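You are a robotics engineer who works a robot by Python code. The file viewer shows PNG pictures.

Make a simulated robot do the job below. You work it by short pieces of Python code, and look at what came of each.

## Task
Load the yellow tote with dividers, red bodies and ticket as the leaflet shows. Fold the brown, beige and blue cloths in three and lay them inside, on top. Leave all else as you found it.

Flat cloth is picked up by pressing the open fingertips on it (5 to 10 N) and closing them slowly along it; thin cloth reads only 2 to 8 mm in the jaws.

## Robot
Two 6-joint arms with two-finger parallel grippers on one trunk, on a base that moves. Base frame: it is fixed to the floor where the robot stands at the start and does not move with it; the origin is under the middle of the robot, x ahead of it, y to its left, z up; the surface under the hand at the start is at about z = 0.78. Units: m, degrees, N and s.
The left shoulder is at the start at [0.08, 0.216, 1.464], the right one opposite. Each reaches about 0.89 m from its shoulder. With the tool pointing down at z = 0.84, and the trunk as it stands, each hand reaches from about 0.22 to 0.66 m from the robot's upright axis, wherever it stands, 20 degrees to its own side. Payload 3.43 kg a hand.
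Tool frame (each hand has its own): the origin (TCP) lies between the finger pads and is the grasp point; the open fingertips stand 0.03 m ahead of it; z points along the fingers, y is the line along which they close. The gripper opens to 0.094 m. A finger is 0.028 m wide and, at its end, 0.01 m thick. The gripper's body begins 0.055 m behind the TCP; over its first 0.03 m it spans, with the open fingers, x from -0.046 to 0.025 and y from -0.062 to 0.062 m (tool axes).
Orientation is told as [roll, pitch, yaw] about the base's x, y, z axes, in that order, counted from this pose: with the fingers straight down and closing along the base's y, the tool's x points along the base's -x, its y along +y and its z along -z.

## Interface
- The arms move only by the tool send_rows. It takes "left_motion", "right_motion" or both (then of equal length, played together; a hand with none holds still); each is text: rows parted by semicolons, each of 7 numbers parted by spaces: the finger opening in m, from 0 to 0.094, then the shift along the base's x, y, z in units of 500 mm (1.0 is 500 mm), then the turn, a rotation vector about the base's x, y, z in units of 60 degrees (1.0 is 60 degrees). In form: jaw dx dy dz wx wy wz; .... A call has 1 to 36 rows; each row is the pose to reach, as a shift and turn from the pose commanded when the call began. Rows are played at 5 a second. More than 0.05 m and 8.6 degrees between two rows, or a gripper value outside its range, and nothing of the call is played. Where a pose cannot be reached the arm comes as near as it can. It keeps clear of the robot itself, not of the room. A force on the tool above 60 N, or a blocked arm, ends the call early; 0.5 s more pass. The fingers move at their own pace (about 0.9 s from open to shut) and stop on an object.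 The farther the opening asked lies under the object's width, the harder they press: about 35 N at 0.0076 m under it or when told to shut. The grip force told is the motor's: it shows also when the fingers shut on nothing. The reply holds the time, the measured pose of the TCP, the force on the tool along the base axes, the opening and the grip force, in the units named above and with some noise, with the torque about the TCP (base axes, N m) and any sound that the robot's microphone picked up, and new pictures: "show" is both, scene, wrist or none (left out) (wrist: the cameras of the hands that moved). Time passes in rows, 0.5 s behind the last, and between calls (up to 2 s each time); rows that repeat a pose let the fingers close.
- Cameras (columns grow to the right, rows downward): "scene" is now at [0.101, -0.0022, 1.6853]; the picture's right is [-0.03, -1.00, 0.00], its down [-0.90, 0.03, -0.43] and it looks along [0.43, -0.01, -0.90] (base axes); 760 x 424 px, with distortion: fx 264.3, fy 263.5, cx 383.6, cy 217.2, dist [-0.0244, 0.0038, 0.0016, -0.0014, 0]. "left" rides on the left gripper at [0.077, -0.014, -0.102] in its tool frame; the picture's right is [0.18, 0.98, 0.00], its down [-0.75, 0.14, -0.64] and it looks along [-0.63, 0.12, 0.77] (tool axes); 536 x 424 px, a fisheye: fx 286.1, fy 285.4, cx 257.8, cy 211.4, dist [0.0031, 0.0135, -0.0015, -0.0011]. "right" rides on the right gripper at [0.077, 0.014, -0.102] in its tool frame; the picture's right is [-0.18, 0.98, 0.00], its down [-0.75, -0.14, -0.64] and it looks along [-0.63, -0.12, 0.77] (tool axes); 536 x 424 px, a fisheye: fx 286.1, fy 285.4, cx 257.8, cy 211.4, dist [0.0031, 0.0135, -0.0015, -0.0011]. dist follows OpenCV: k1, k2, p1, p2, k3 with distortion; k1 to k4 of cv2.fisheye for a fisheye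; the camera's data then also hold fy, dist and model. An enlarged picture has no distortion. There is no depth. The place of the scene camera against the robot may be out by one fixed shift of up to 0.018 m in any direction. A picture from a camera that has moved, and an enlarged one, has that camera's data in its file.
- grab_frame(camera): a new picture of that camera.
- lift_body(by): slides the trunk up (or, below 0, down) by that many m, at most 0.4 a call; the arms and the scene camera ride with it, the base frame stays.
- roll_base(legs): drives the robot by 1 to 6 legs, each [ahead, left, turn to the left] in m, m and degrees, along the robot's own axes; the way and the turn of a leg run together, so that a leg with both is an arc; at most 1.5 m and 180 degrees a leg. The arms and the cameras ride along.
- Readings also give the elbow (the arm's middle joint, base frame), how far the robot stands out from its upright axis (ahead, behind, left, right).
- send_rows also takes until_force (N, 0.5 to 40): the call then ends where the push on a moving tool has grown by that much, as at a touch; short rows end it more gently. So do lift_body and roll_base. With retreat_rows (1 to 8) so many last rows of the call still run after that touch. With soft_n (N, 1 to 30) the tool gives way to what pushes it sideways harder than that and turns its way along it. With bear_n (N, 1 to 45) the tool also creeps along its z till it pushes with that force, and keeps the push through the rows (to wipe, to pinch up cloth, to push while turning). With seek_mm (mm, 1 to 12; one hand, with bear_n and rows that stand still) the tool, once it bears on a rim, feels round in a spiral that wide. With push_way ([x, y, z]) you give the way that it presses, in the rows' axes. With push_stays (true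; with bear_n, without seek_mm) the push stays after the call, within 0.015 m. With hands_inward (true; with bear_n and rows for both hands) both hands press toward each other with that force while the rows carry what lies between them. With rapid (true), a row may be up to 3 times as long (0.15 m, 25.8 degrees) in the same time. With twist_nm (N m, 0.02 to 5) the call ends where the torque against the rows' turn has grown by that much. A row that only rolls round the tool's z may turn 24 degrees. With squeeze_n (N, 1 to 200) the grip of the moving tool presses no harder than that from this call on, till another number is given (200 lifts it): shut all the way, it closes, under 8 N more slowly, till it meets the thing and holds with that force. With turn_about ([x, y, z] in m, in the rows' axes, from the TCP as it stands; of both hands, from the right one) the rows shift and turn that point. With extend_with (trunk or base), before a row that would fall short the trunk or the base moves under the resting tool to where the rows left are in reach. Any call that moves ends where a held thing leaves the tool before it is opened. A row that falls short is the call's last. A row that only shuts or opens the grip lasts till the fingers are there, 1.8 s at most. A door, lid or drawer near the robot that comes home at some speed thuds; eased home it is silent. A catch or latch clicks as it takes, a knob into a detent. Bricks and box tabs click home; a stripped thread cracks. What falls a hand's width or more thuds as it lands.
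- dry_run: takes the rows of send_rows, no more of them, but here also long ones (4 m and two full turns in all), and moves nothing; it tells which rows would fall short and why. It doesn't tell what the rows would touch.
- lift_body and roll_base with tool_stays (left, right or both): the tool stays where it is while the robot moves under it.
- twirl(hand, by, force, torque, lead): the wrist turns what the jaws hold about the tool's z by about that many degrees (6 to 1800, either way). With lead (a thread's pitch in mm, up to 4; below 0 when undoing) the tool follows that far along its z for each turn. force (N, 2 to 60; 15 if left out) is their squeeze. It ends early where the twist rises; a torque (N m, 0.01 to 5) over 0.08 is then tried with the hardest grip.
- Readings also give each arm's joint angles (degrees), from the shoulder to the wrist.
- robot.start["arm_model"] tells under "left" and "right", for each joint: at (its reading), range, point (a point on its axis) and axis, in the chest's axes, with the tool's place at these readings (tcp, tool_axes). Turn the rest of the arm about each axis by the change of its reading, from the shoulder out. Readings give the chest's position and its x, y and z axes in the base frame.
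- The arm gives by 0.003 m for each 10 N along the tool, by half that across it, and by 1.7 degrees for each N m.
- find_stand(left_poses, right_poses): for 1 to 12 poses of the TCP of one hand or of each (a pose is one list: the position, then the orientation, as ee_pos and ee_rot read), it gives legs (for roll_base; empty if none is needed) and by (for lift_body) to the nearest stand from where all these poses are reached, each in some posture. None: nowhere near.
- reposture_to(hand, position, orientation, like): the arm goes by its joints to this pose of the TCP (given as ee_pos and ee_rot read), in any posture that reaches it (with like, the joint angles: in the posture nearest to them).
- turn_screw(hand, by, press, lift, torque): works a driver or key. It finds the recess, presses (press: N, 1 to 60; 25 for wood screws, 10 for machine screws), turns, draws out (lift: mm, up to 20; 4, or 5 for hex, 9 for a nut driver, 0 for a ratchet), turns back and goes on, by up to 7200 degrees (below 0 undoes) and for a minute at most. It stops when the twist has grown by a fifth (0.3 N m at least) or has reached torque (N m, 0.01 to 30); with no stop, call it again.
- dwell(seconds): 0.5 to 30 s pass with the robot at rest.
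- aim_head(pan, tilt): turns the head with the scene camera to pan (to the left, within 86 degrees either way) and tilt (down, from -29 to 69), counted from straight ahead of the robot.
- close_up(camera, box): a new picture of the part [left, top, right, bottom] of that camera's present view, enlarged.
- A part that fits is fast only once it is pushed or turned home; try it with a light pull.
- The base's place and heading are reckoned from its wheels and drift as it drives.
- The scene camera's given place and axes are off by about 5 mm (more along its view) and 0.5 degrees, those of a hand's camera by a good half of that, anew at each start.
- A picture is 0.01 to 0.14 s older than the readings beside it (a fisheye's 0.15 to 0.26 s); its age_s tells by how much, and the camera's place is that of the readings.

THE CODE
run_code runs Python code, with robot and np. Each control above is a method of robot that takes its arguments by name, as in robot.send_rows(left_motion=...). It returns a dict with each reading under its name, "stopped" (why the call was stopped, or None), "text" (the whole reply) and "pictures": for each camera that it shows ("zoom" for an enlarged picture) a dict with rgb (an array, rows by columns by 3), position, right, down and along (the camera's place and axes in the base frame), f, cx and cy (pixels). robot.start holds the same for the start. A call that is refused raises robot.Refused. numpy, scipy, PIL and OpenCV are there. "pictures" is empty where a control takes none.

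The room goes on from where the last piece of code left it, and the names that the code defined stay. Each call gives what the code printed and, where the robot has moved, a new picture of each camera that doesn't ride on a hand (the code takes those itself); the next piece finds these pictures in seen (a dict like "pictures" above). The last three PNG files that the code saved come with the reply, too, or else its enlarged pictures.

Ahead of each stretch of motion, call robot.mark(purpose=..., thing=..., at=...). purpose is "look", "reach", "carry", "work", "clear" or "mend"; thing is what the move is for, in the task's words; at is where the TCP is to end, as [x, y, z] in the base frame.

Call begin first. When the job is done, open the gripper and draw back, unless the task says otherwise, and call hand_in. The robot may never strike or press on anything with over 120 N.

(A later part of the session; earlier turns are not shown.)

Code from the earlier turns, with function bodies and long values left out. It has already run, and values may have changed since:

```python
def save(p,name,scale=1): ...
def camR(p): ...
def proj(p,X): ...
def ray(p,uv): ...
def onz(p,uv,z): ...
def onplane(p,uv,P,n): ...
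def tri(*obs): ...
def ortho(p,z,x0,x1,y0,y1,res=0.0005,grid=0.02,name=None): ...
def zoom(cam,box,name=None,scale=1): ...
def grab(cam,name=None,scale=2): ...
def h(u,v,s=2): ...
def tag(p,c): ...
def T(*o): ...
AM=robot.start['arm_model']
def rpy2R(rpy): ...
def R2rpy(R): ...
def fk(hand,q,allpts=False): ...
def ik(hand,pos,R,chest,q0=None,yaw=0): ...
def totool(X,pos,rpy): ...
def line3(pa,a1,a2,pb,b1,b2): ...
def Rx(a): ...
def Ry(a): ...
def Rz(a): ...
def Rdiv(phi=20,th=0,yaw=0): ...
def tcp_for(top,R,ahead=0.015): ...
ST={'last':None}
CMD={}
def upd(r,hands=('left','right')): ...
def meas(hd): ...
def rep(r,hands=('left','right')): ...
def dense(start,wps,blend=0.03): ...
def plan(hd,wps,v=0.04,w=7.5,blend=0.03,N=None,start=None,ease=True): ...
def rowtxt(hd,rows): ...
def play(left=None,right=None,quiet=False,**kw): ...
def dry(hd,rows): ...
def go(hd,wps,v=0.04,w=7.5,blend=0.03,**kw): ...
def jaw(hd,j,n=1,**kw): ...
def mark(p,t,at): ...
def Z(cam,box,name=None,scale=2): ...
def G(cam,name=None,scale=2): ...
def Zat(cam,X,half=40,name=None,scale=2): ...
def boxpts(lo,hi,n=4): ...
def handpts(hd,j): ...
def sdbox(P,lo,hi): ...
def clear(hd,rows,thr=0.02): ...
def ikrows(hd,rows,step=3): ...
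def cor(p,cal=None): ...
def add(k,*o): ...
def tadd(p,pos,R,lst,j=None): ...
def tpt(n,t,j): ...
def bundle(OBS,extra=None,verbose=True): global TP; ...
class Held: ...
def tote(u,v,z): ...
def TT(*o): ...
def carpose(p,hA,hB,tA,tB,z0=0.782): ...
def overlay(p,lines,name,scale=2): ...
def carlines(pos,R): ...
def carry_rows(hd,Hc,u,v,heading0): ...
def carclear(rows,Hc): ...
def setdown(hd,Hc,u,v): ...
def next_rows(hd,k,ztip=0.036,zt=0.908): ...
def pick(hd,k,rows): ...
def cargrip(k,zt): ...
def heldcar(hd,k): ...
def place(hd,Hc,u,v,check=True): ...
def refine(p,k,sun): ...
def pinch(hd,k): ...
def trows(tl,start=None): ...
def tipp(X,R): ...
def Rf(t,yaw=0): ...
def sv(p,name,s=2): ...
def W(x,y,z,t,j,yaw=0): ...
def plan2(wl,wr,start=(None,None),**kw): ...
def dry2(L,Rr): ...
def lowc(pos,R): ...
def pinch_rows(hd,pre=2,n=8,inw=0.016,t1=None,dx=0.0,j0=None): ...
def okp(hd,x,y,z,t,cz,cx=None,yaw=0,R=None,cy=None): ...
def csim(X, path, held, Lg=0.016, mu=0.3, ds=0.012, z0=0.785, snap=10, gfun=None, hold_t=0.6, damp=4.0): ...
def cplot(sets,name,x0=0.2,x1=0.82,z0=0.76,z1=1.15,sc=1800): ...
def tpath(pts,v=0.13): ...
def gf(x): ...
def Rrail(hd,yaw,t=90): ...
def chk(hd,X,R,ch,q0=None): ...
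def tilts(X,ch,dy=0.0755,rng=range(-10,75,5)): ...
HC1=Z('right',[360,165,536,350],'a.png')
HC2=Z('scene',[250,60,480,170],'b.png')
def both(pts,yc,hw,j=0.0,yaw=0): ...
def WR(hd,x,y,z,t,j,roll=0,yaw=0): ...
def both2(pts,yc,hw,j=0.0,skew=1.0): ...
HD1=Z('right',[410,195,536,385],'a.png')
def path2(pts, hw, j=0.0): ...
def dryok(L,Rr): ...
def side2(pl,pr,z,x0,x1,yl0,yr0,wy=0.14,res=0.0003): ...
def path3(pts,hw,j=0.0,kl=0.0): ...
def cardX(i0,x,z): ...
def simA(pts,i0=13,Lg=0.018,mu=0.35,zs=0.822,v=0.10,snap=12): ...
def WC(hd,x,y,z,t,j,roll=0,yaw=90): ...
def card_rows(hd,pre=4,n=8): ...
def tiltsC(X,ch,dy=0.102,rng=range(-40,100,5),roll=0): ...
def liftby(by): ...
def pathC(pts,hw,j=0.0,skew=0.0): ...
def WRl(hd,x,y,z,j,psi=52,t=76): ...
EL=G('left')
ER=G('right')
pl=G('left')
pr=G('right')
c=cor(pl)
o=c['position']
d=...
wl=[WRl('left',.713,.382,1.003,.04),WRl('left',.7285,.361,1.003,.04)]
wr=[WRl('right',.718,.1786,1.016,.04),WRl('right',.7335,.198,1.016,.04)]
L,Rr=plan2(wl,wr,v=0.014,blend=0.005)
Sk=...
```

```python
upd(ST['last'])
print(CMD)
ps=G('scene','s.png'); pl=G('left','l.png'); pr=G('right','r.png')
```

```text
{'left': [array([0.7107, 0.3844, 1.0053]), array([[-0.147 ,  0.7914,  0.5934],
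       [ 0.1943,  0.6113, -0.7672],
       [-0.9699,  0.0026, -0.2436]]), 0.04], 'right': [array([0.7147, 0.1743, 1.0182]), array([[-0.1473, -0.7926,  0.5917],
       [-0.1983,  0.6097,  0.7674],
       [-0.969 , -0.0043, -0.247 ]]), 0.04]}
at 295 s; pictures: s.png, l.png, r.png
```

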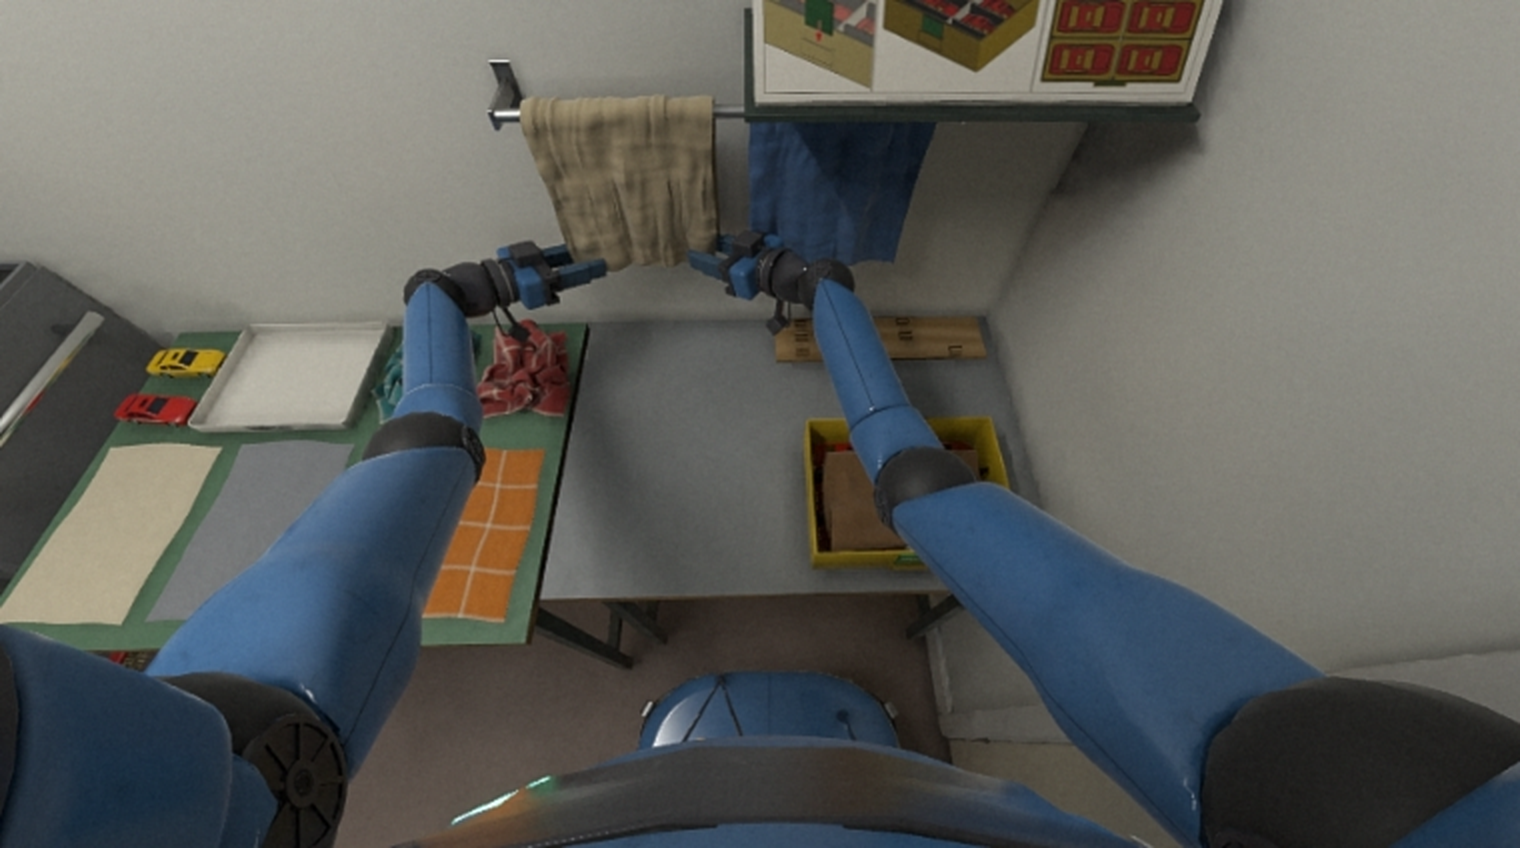

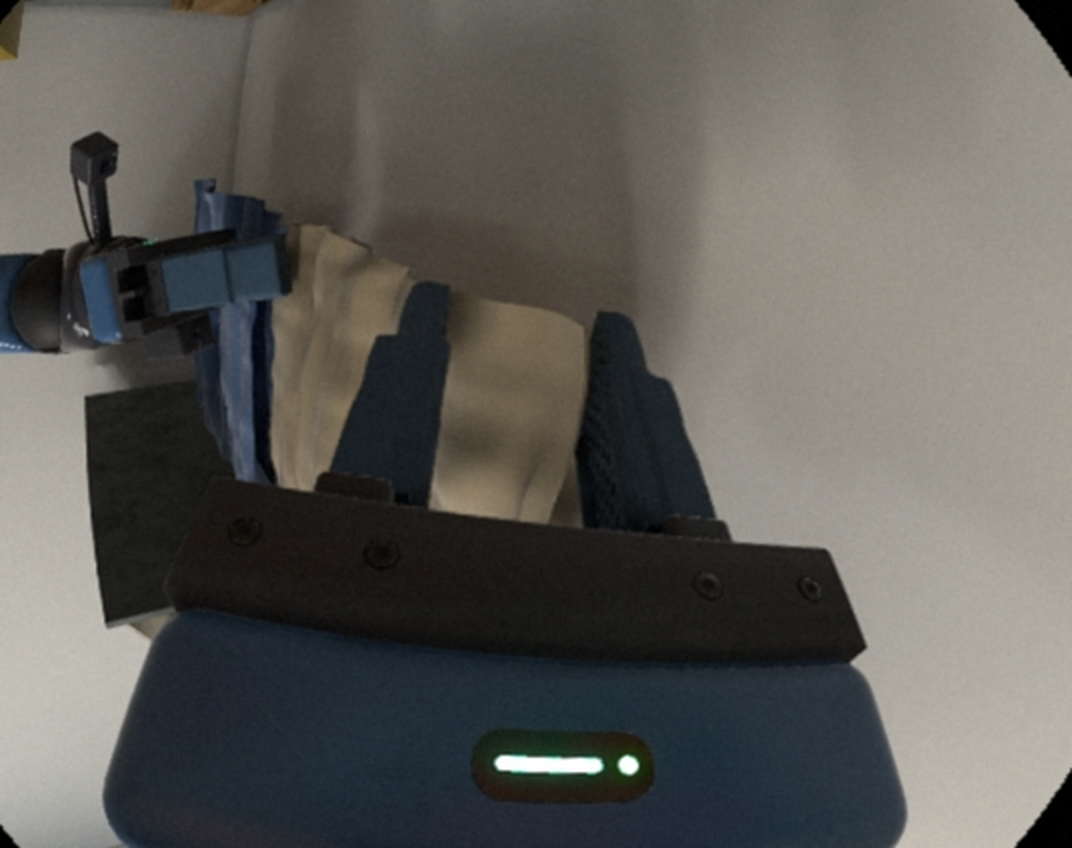

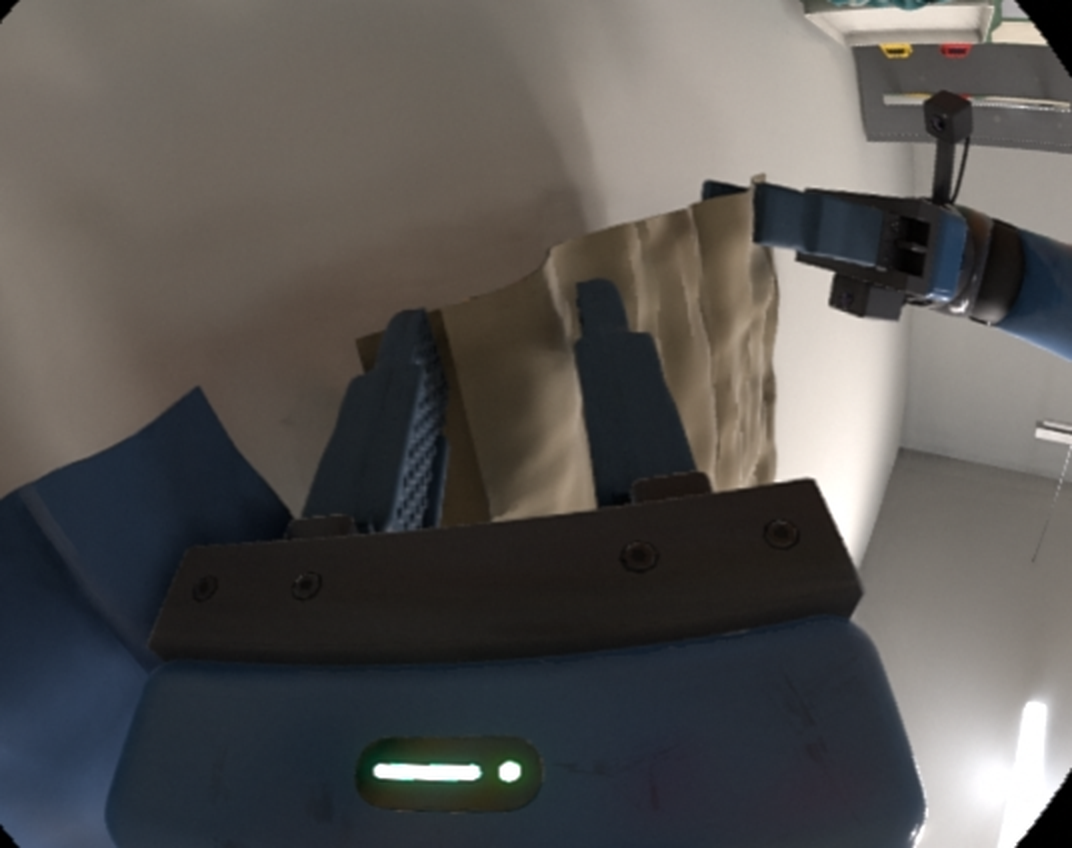

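```python
mark('reach','beige cloth',CMD['left'][0])
def closerows(hd,n=4,hold=2):
    p,R,j=CMD[hd];return [[p,R,j*(1-i/n)] for i in range(1,n+1)]+[[p,R,0.0]]*hold
r=play(left=closerows('left'),right=closerows('right'),squeeze_n=30)
ps=G('scene','s.png'); pl=G('left','l.png'); pr=G('right','r.png')
```

```text
t 297.7 stopped: None | base [-0.041, 0.0919, -0.2] chest z 1.3598
  left [0.7108, 0.3846, 1.0052] [0.0, -75.9, -52.3] F [1.7, -1.2, 1.7] T [0.3, -0.01, -0.34] w 0.0065 32.7 q [23.4, 45.6, 0.0, 37.1, 77.3, -74.1, -93.7]
  right [0.7142, 0.1749, 1.0186] [-0.8, -75.7, 53.2] F [-1.3, 1.0, -4.3] T [0.42, -0.45, -0.24] w 0.0097 35.2 q [-14.6, 38.0, 0.0, 53.8, 65.6, -40.9, -70.2]
  > left joints allow a turn about the tool's z of: [70.0, -260.0]
  > right joints allow a turn about the tool's z of: [240.0, -100.0]
  > stops so far: 1
at 298 s; pictures: scene, s.png, l.png, r.png
```

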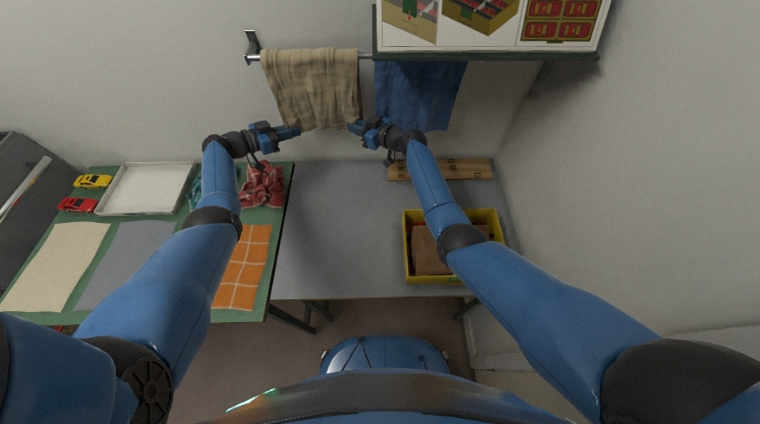

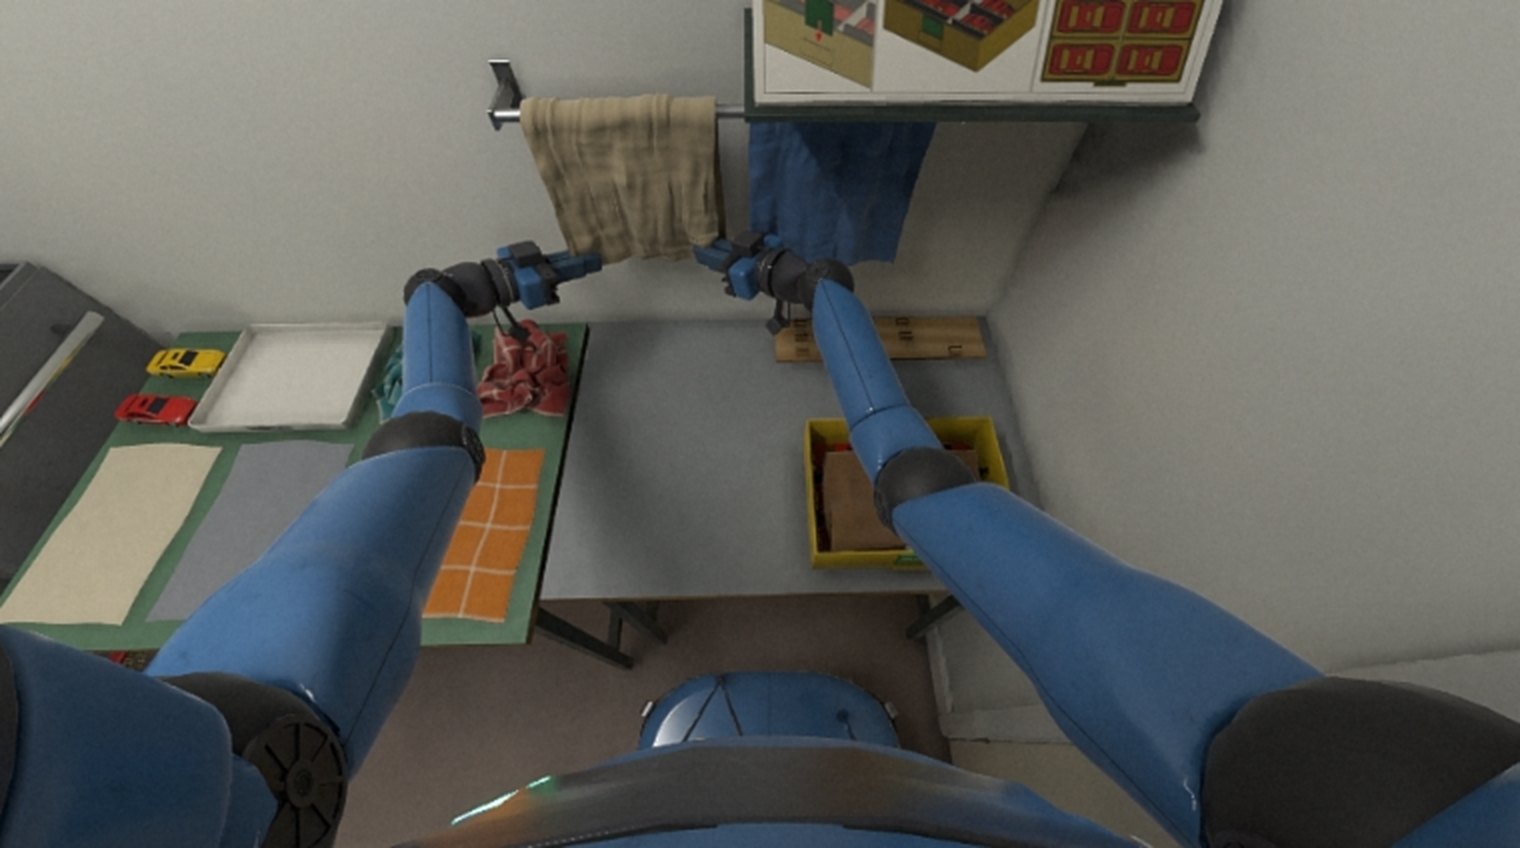

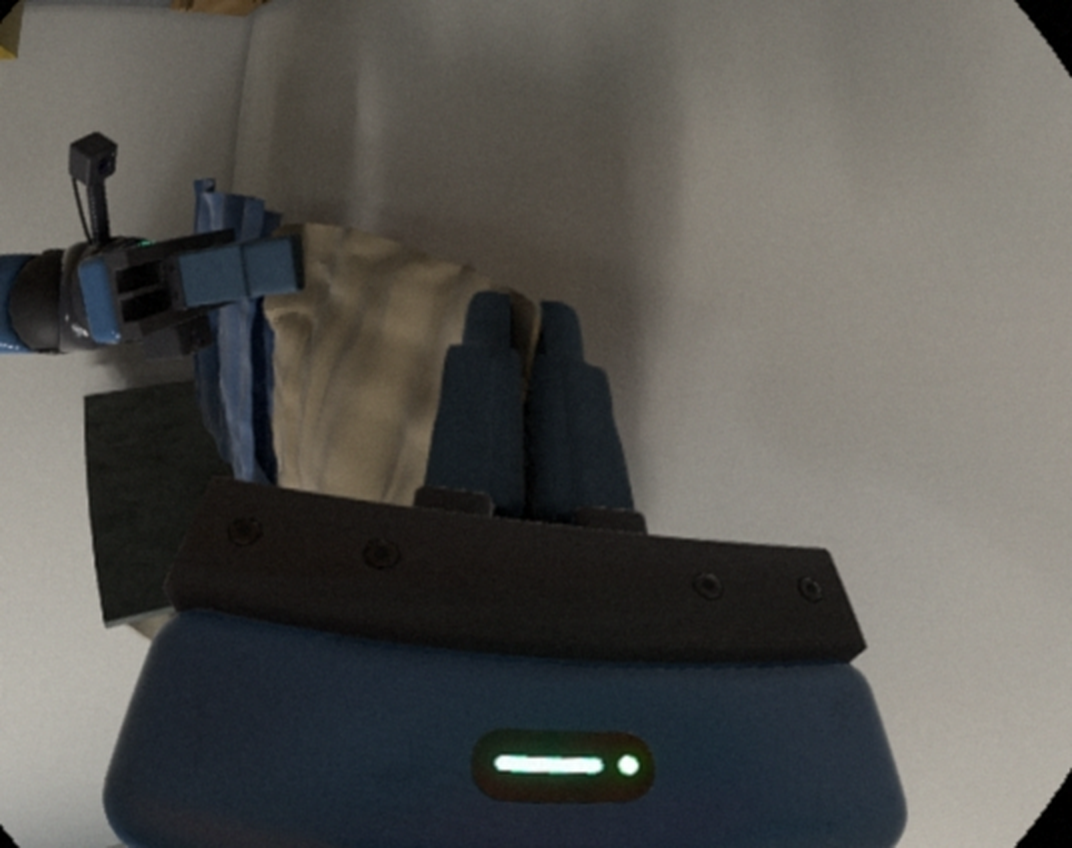

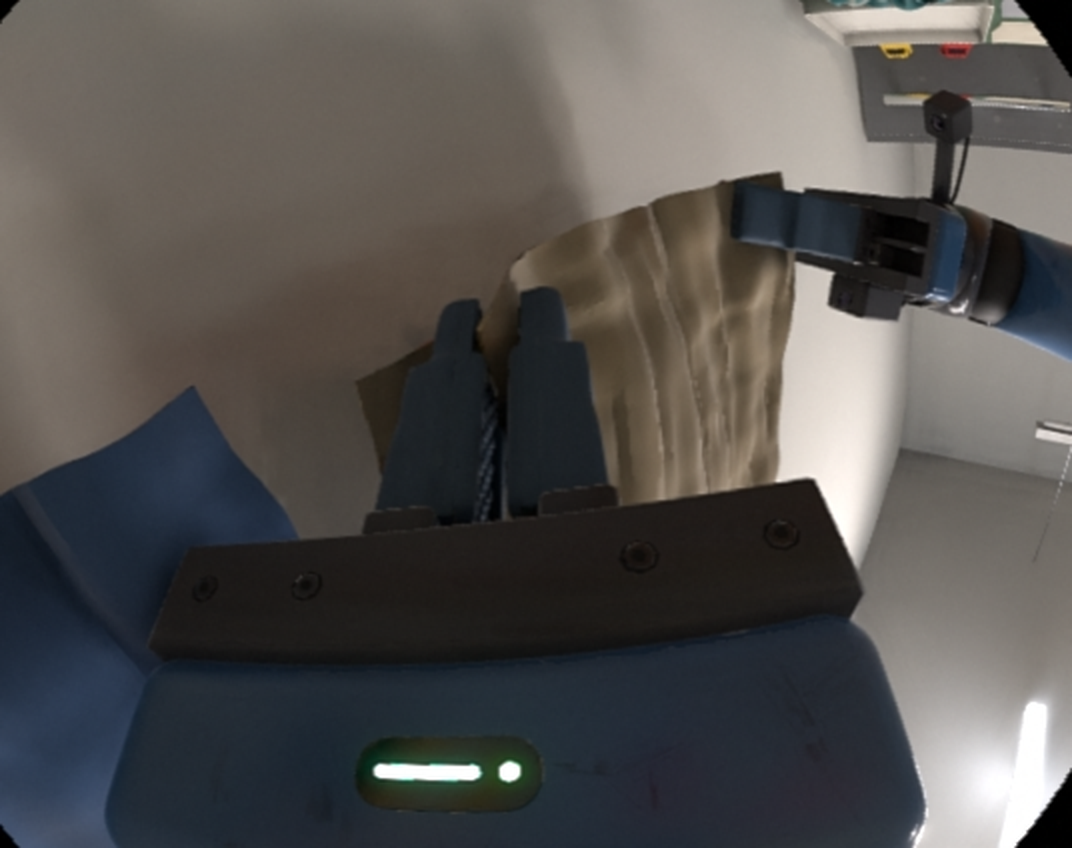

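```python
r=robot.grab_frame(camera='left'); print(r['text'][:1500])
a=Z('left',[190,110,340,260],'a.png'); b=Z('right',[170,110,320,260],'b.png'); c=Z('right',[340,60,460,160],'c.png')
```

```text
taken
at 298 s; pictures: a.png, b.png, c.png
```

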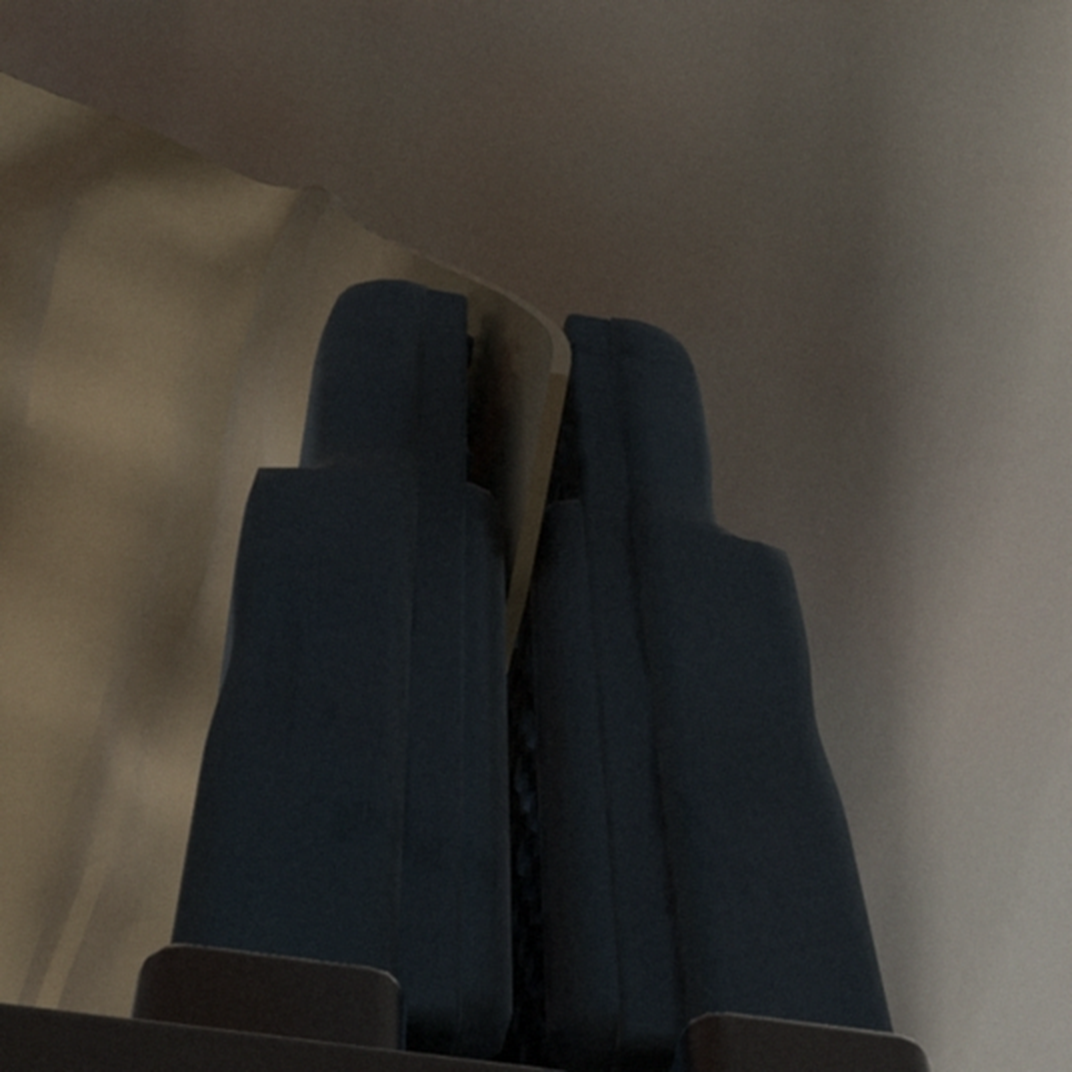

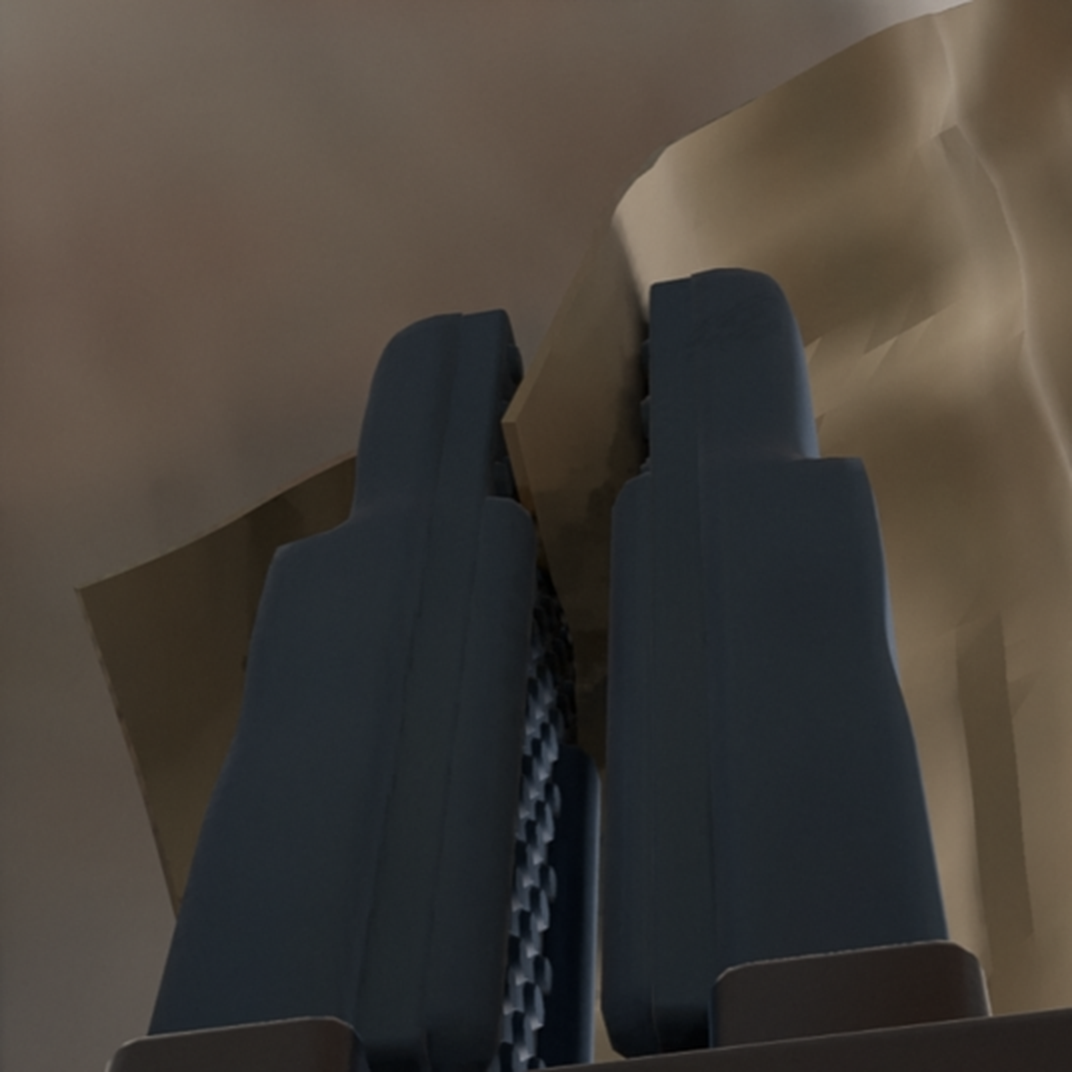

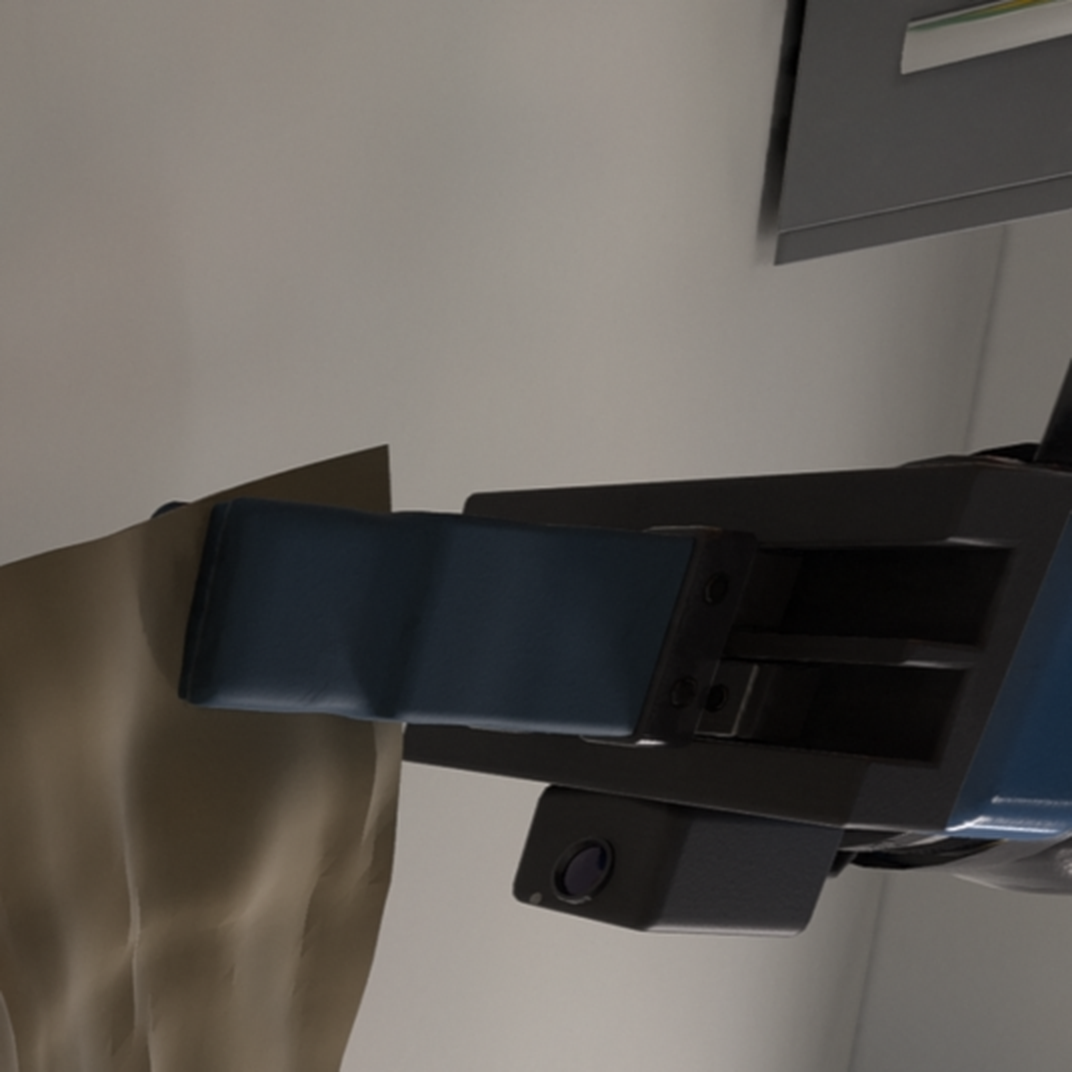

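```python
def rsim(path,Lg=0.018,mu=0.25,mur=0.4,damp=3.0,ds=0.01,L=0.47,rc=(0.735,1.218),rr=0.013,snap=14,hold_t=0.8):
    n=int(L/ds)+1;s=np.arange(n)*ds;rc=np.array(rc);z0h=0.99;l1=rc[1]-z0h;X=np.zeros((n,2))
    for i,a in enumerate(s):
        if a<l1:X[i]=[rc[0]-rr,z0h+a]
        elif a<l1+np.pi*rr:t=(a-l1)/rr;X[i]=rc+rr*np.array([-np.cos(t),np.sin(t)])
        else:X[i]=[rc[0]+rr,rc[1]-(a-l1-np.pi*rr)]
    V=np.zeros_like(X);g=9.81;B=g*Lg**3;EA=60.;m=ds;dt=0.4*ds/np.sqrt(EA)
    P=np.array(path,float);T=P[-1,0]+hold_t;N=int(T/dt);out=[];ts=np.arange(N)*dt;px,pz=[np.interp(ts,P[:,0],P[:,k]) for k in (1,2)];toff=None
    for k in range(N):
        d=X[1:]-X[:-1];l=np.hypot(d[:,0],d[:,1]);u=d/l[:,None];nn=np.c_[-u[:,1],u[:,0]]
        f=(EA*(l/ds-1)+0.02*((V[1:]-V[:-1])*u).sum(1))[:,None]*u
        th=np.arctan2(u[:-1,0]*u[1:,1]-u[:-1,1]*u[1:,0],(u[:-1]*u[1:]).sum(1));M=np.r_[0,B*th/ds,0]
        f=f+((M[:-1]-M[1:])/l)[:,None]*nn
        F=np.zeros_like(X);F[:-1]+=f;F[1:]-=f
        V+=dt*(F/m-damp*V);V[:,1]-=dt*g
        vn=np.maximum(0,(0.785-X[:,1])/dt-V[:,1]);V[:,1]+=vn;V[:,0]-=np.sign(V[:,0])*np.minimum(abs(V[:,0]),mu*vn)
        e=X-rc;r=np.hypot(e[:,0],e[:,1]);e/=r[:,None];tt=np.c_[-e[:,1],e[:,0]]
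        vn=np.maximum(0,(rr-r)/dt-(V*e).sum(1));vt=(V*tt).sum(1);V+=vn[:,None]*e-(np.sign(vt)*np.minimum(abs(vt),mur*vn))[:,None]*tt
        X+=dt*V;X[0]=[px[k],pz[k]];V[0]=0
        if toff is None and X[-1,0]<rc[0]-rr and X[-1,1]<rc[1]: toff=(ts[k],px[k],pz[k],V[-1].round(2))
        if toff is not None and ts[k]<toff[0]+0.9 and k%int(0.07/dt)==0: out.append(X.copy())
    return X,out+[X.copy()],toff
import time
t0=time.time();res={}
for nm,zh in (('a',0.92),('b',1.0),('c',1.08)):
    sets=[]
    for col,(mur,dm) in zip(('red','blue'),((0.3,1.5),(0.7,5))):
        X,o,to=rsim(tpath([(0.722,0.99),(0.62,(1.0+zh)/2),(0.5,zh),(0.33,zh)],0.13),mur=mur,damp=dm)
        print(zh,mur,dm,to,X[-1].round(3),X[:,0].max().round(3));sets.append((o,col))
    cplot(sets,nm+'.png',z1=1.26,sc=1200)
print(time.time()-t0)
```

```text
0.92 0.3 1.5 (np.float64(1.4913567871796025), np.float64(0.5369369794219744), np.float64(0.9323123264739914), array([-1.5 , -2.17])) [0.537 0.785] 0.617
0.92 0.7 5 (np.float64(2.205018518440756), np.float64(0.4461589698894529), np.float64(0.92), array([-0.99, -1.16])) [0.572 0.785] 0.637
1.0 0.3 1.5 (np.float64(1.9514672087090437), np.float64(0.46879828667037593), np.float64(1.0), array([-1.52, -1.99])) [0.477 0.785] 0.544
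1.0 0.7 5 (np.float64(2.6341450732005374), np.float64(0.38005016428648175), np.float64(1.0), array([-1.05, -1.08])) [0.615 0.785] 0.615
1.08 0.3 1.5 (np.float64(2.5200211639322925), np.float64(0.4124841296648406), np.float64(1.08), array([-1.73, -1.8 ])) [0.265 0.785] 0.351
1.08 0.7 5 (np.float64(3.063271627960319), np.float64(0.34186156934119716), np.float64(1.08), array([-1.1 , -0.92])) [0.525 0.785] 0.525
2.7220520973205566
at 298 s; pictures: a.png, b.png, c.png
```

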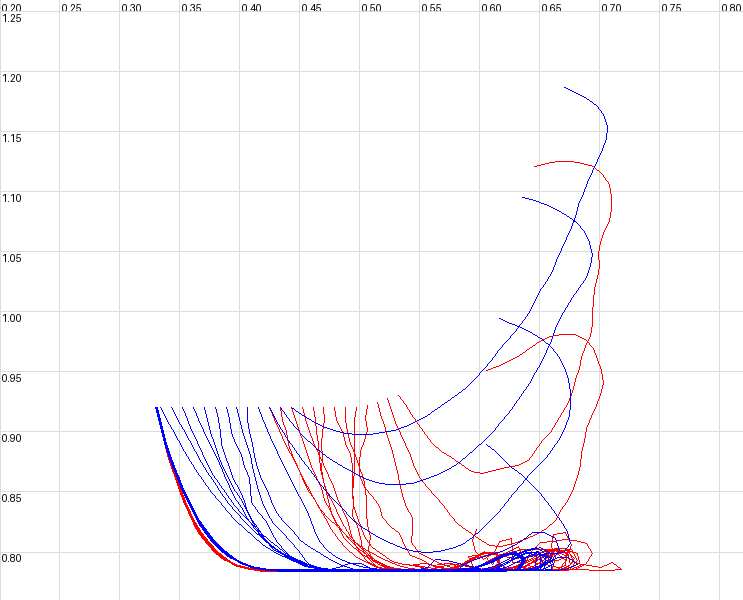

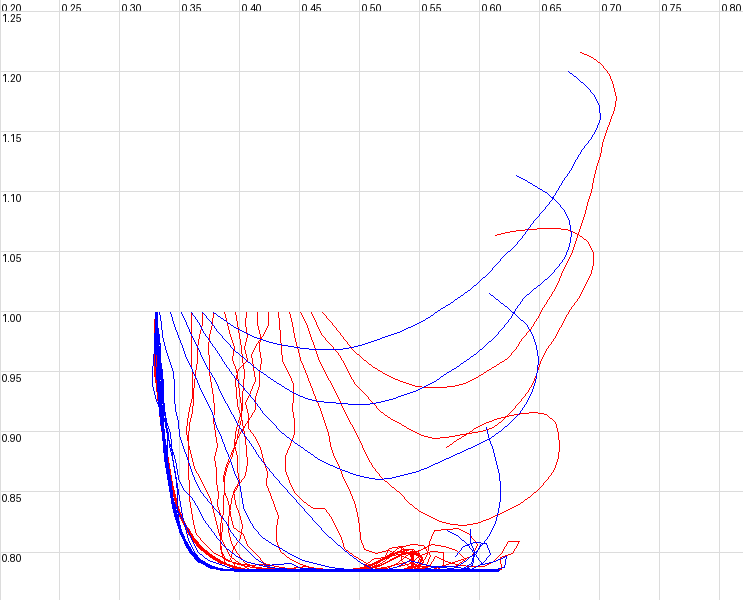

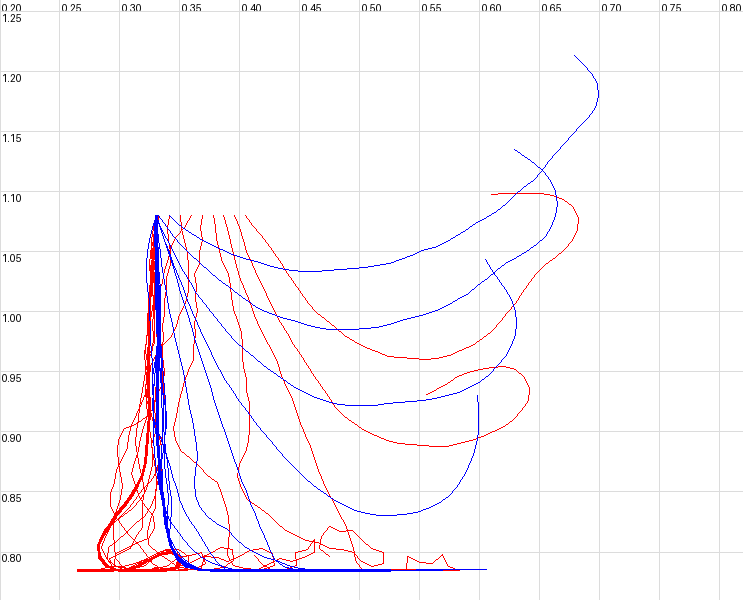

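```python
def WH(hd,x,y,z,th,j,psi=52,t=76):
    R=Ry(th)@Rz(-psi if hd=='left' else psi)@Rf(t); return (tipp([x,y,z],R),R,j)
def pathH(pts,hw,j=0.0):
    return [WH('left',p[0],p[1]+hw,p[2],p[3],j,*p[4:]) for p in pts],[WH('right',p[0],p[1]-hw,p[2],p[3],j,*p[4:]) for p in pts]
for hd in CMD: print(hd,CMD[hd][0]+CMD[hd][1][:,2]*0.03)
wl,wr=pathH([(.66,.278,1.0,10),(.52,.275,.985,32),(.40,.272,.975,48)],0.086)
L,Rr=plan2(wl,wr,v=0.03);dryok(L,Rr)
wl2,wr2=pathH([(.32,.27,.89,62,46),(.275,.27,.815,72,42)],0.088)
L2,R2=plan2(wl+wl2,wr+wr2,v=0.04);dryok(L2,R2)
for roll in (0,10):
  for ch in (1.36,1.30):
    for hd,y in (('left',.37),('right',.17)):
        p,R,j=WC(hd,.575,y,.785,0,.038,roll)
        q,e=ik(hd,p,R,np.array([ST['last']['chest position'][0],ST['last']['chest position'][1],ch]));print(roll,ch,hd,q.round(0),round(e,2))
```

```text
left [0.7285 0.3614 0.998 ]
right [0.7325 0.1973 1.0108]
13 left hand would fall short: row 11, 12, 13 (row 11: joint 5 at its end (1 is at the shoulder); short by 0.01 m and 2.0 degrees; the last pose is in reach with the trunk moved by 0.1 m; with extend_with the robot looks for a place from which the rows are in reach)
15 left hand would fall short: row 8, 9, 10, 11, 12, 13, 14, 15 (row 8: joint 5 at its end (1 is at the shoulder); short by 0.008 m and 1.0 degrees; the last pose is in reach with the trunk moved by 0.05 m; with extend_with the robot looks for a place from which the rows are in reach)
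0 1.36 left [  7.  32.   0.  56.   0. -87. -97.] 0.0
0 1.36 right [-29.  55.   0.  12.   0. -65. -61.] 10.41
0 1.3 left [  7.  31.   0.  68.   0. -99. -97.] 0.0
0 1.3 right [-29.  49.   0.  35.   0. -84. -61.] 0.0
10 1.36 left [  11.   33.    0.   52.   10.  -87. -101.] 0.0
10 1.36 right [-25.  52.   0.  17.  10. -65. -69.] 0.0
10 1.3 left [ 11.  32.   0.  65.  10. -99. -99.] 0.0
10 1.3 right [-25.  43.   0.  46.   9. -85. -65.] 0.0
at 298 s; pictures: scene
```

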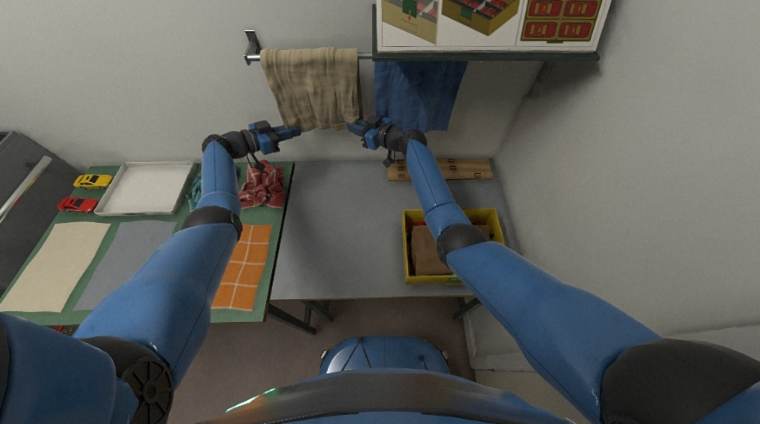

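```python
print(np.array(AM['left']['range']).round(0).tolist())
C=np.array(ST['last']['chest position'])
for (x,z) in ((.52,.985),(.40,.975),(.32,.89),(.275,.815)):
    for th,psi in ((10,52),(20,52),(30,52),(45,52),(60,45),(45,35)):
        o=[]
        for hd,y in (('left',.358),('right',.186)):
            p,R,j=WH(hd,x,y,z,th,0,psi);q,e=ik(hd,p,R,C,ST['last'][hd+'_joint angles']);o.append((q.round(0).astype(int).tolist(),round(e,1)))
        print(x,z,th,psi,o)
```

```text
[[-107.0, 107.0], [-66.0, 124.0], [0.0, 0.0], [2.0, 147.0], [-164.0, 164.0], [-115.0, 115.0], [-172.0, 172.0]]
0.52 0.985 10 52 [([33, 11, 0, 96, 70, -93, -65], np.float64(0.0)), ([-20, 4, 0, 105, 43, -51, -35], np.float64(0.0))]
0.52 0.985 20 52 [([32, 14, 0, 96, 66, -98, -55], np.float64(0.0)), ([-19, 7, 0, 105, 40, -60, -25], np.float64(0.0))]
0.52 0.985 30 52 [([31, 17, 0, 95, 62, -103, -46], np.float64(0.0)), ([-18, 10, 0, 103, 40, -69, -16], np.float64(0.0))]
0.52 0.985 45 52 [([29, 22, 0, 90, 58, -111, -33], np.float64(0.0)), ([-17, 16, 0, 99, 42, -80, -5], np.float64(0.0))]
0.52 0.985 60 45 [([25, 25, 0, 90, 50, -115, -20], np.float64(9.4)), ([-18, 22, 0, 95, 38, -92, 10], np.float64(0.0))]
0.52 0.985 45 35 [([25, 16, 0, 105, 44, -106, -24], np.float64(0.0)), ([-25, 16, 0, 105, 20, -83, 11], np.float64(0.0))]
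0.4 0.975 10 52 [([45, -4, 0, 111, 73, -104, -68], np.float64(0.0)), ([-29, -14, 0, 121, 35, -44, -27], np.float64(0.0))]
0.4 0.975 20 52 [([43, -2, 0, 113, 69, -108, -57], np.float64(0.0)), ([-28, -11, 0, 122, 34, -55, -18], np.float64(0.0))]
0.4 0.975 30 52 [([41, 1, 0, 113, 65, -113, -47], np.float64(0.0)), ([-26, -7, 0, 122, 35, -65, -9], np.float64(0.0))]
0.4 0.975 45 52 [([37, 4, 0, 112, 61, -115, -35], np.float64(18.7)), ([-23, -1, 0, 119, 38, -79, 2], np.float64(0.0))]
0.4 0.975 60 45 [([33, 5, 0, 114, 53, -115, -21], np.float64(40.2)), ([-24, 6, 0, 117, 35, -93, 18], np.float64(0.0))]
0.4 0.975 45 35 [([34, 0, 0, 124, 48, -114, -28], np.float64(0.0)), ([-34, 0, 0, 124, 14, -84, 19], np.float64(0.0))]
0.32 0.89 10 52 [([57, -13, 0, 104, 69, -110, -88], np.float64(0.0)), ([-41, -25, 0, 113, 35, -23, -30], np.float64(0.0))]
0.32 0.89 20 52 [([54, -12, 0, 107, 65, -112, -77], np.float64(0.0)), ([-38, -23, 0, 116, 33, -35, -20], np.float64(0.0))]
0.32 0.89 30 52 [([51, -10, 0, 109, 60, -115, -67], np.float64(0.0)), ([-35, -21, 0, 118, 34, -46, -13], np.float64(0.0))]
0.32 0.89 45 52 [([45, -8, 0, 110, 55, -115, -53], np.float64(17.1)), ([-30, -16, 0, 118, 37, -62, -3], np.float64(0.0))]
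0.32 0.89 60 45 [([40, -8, 0, 114, 46, -115, -38], np.float64(27.5)), ([-31, -10, 0, 118, 32, -77, 14], np.float64(0.0))]
0.32 0.89 45 35 [([44, -14, 0, 122, 45, -109, -47], np.float64(0.0)), ([-44, -15, 0, 122, 8, -66, 25], np.float64(0.0))]
0.275 0.815 10 52 [([65, -14, 0, 91, 62, -112, -105], np.float64(0.0)), ([-51, -26, 0, 100, 42, -5, -35], np.float64(0.0))]
0.275 0.815 20 52 [([62, -14, 0, 95, 58, -113, -94], np.float64(0.0)), ([-47, -26, 0, 104, 36, -17, -23], np.float64(0.0))]
0.275 0.815 30 52 [([58, -13, 0, 98, 54, -113, -84], np.float64(0.0)), ([-42, -25, 0, 107, 37, -29, -17], np.float64(0.0))]
0.275 0.815 45 52 [([52, -11, 0, 100, 48, -115, -69], np.float64(5.0)), ([-36, -21, 0, 108, 40, -47, -9], np.float64(0.0))]
0.275 0.815 60 45 [([46, -11, 0, 105, 40, -115, -53], np.float64(6.7)), ([-36, -17, 0, 110, 33, -62, 11], np.float64(0.0))]
0.275 0.815 45 35 [([52, -20, 0, 113, 42, -104, -64], np.float64(0.0)), ([-51, -20, 0, 113, 3, -50, 32], np.float64(0.0))]
at 298 s; pictures: none, as the robot has not moved
```

```python
wl,wr=pathH([(.66,.278,1.0,6),(.52,.275,.985,18),(.39,.272,.975,28,48)],0.085)
L,Rr=plan2(wl,wr,v=0.028)
if dryok(L,Rr):
    mark('carry','beige cloth',wl[-1][0])
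    r=play(left=L,right=Rr)
    ps=G('scene','s.png'); pl=G('left','l.png'); pr=G('right','r.png')
```

```text
14 every row is in reach
t 301.2 stopped: None | base [-0.041, 0.0919, -0.2] chest z 1.3598
  left [0.3759, 0.3789, 0.9906] [-34.4, -51.3, -16.2] F [1.9, -0.7, 1.2] T [0.36, 0.07, -0.32] w 0.0065 31.7 q [42.7, -2.6, 0.0, 117.5, 64.3, -110.5, -48.2]
  right [0.3757, 0.1651, 0.9908] [34.2, -51.7, 16.0] F [0.5, 1.7, -3.3] T [0.24, -0.25, -0.22] w 0.0099 35.5 q [-30.7, -9.9, 0.0, 124.7, 25.9, -61.1, -3.6]
  > left joints allow a turn about the tool's z of: [120.0, -220.0]
  > right joints allow a turn about the tool's z of: [170.0, -160.0]
  > stops so far: 1
at 301 s; pictures: scene, s.png, l.png, r.png
```

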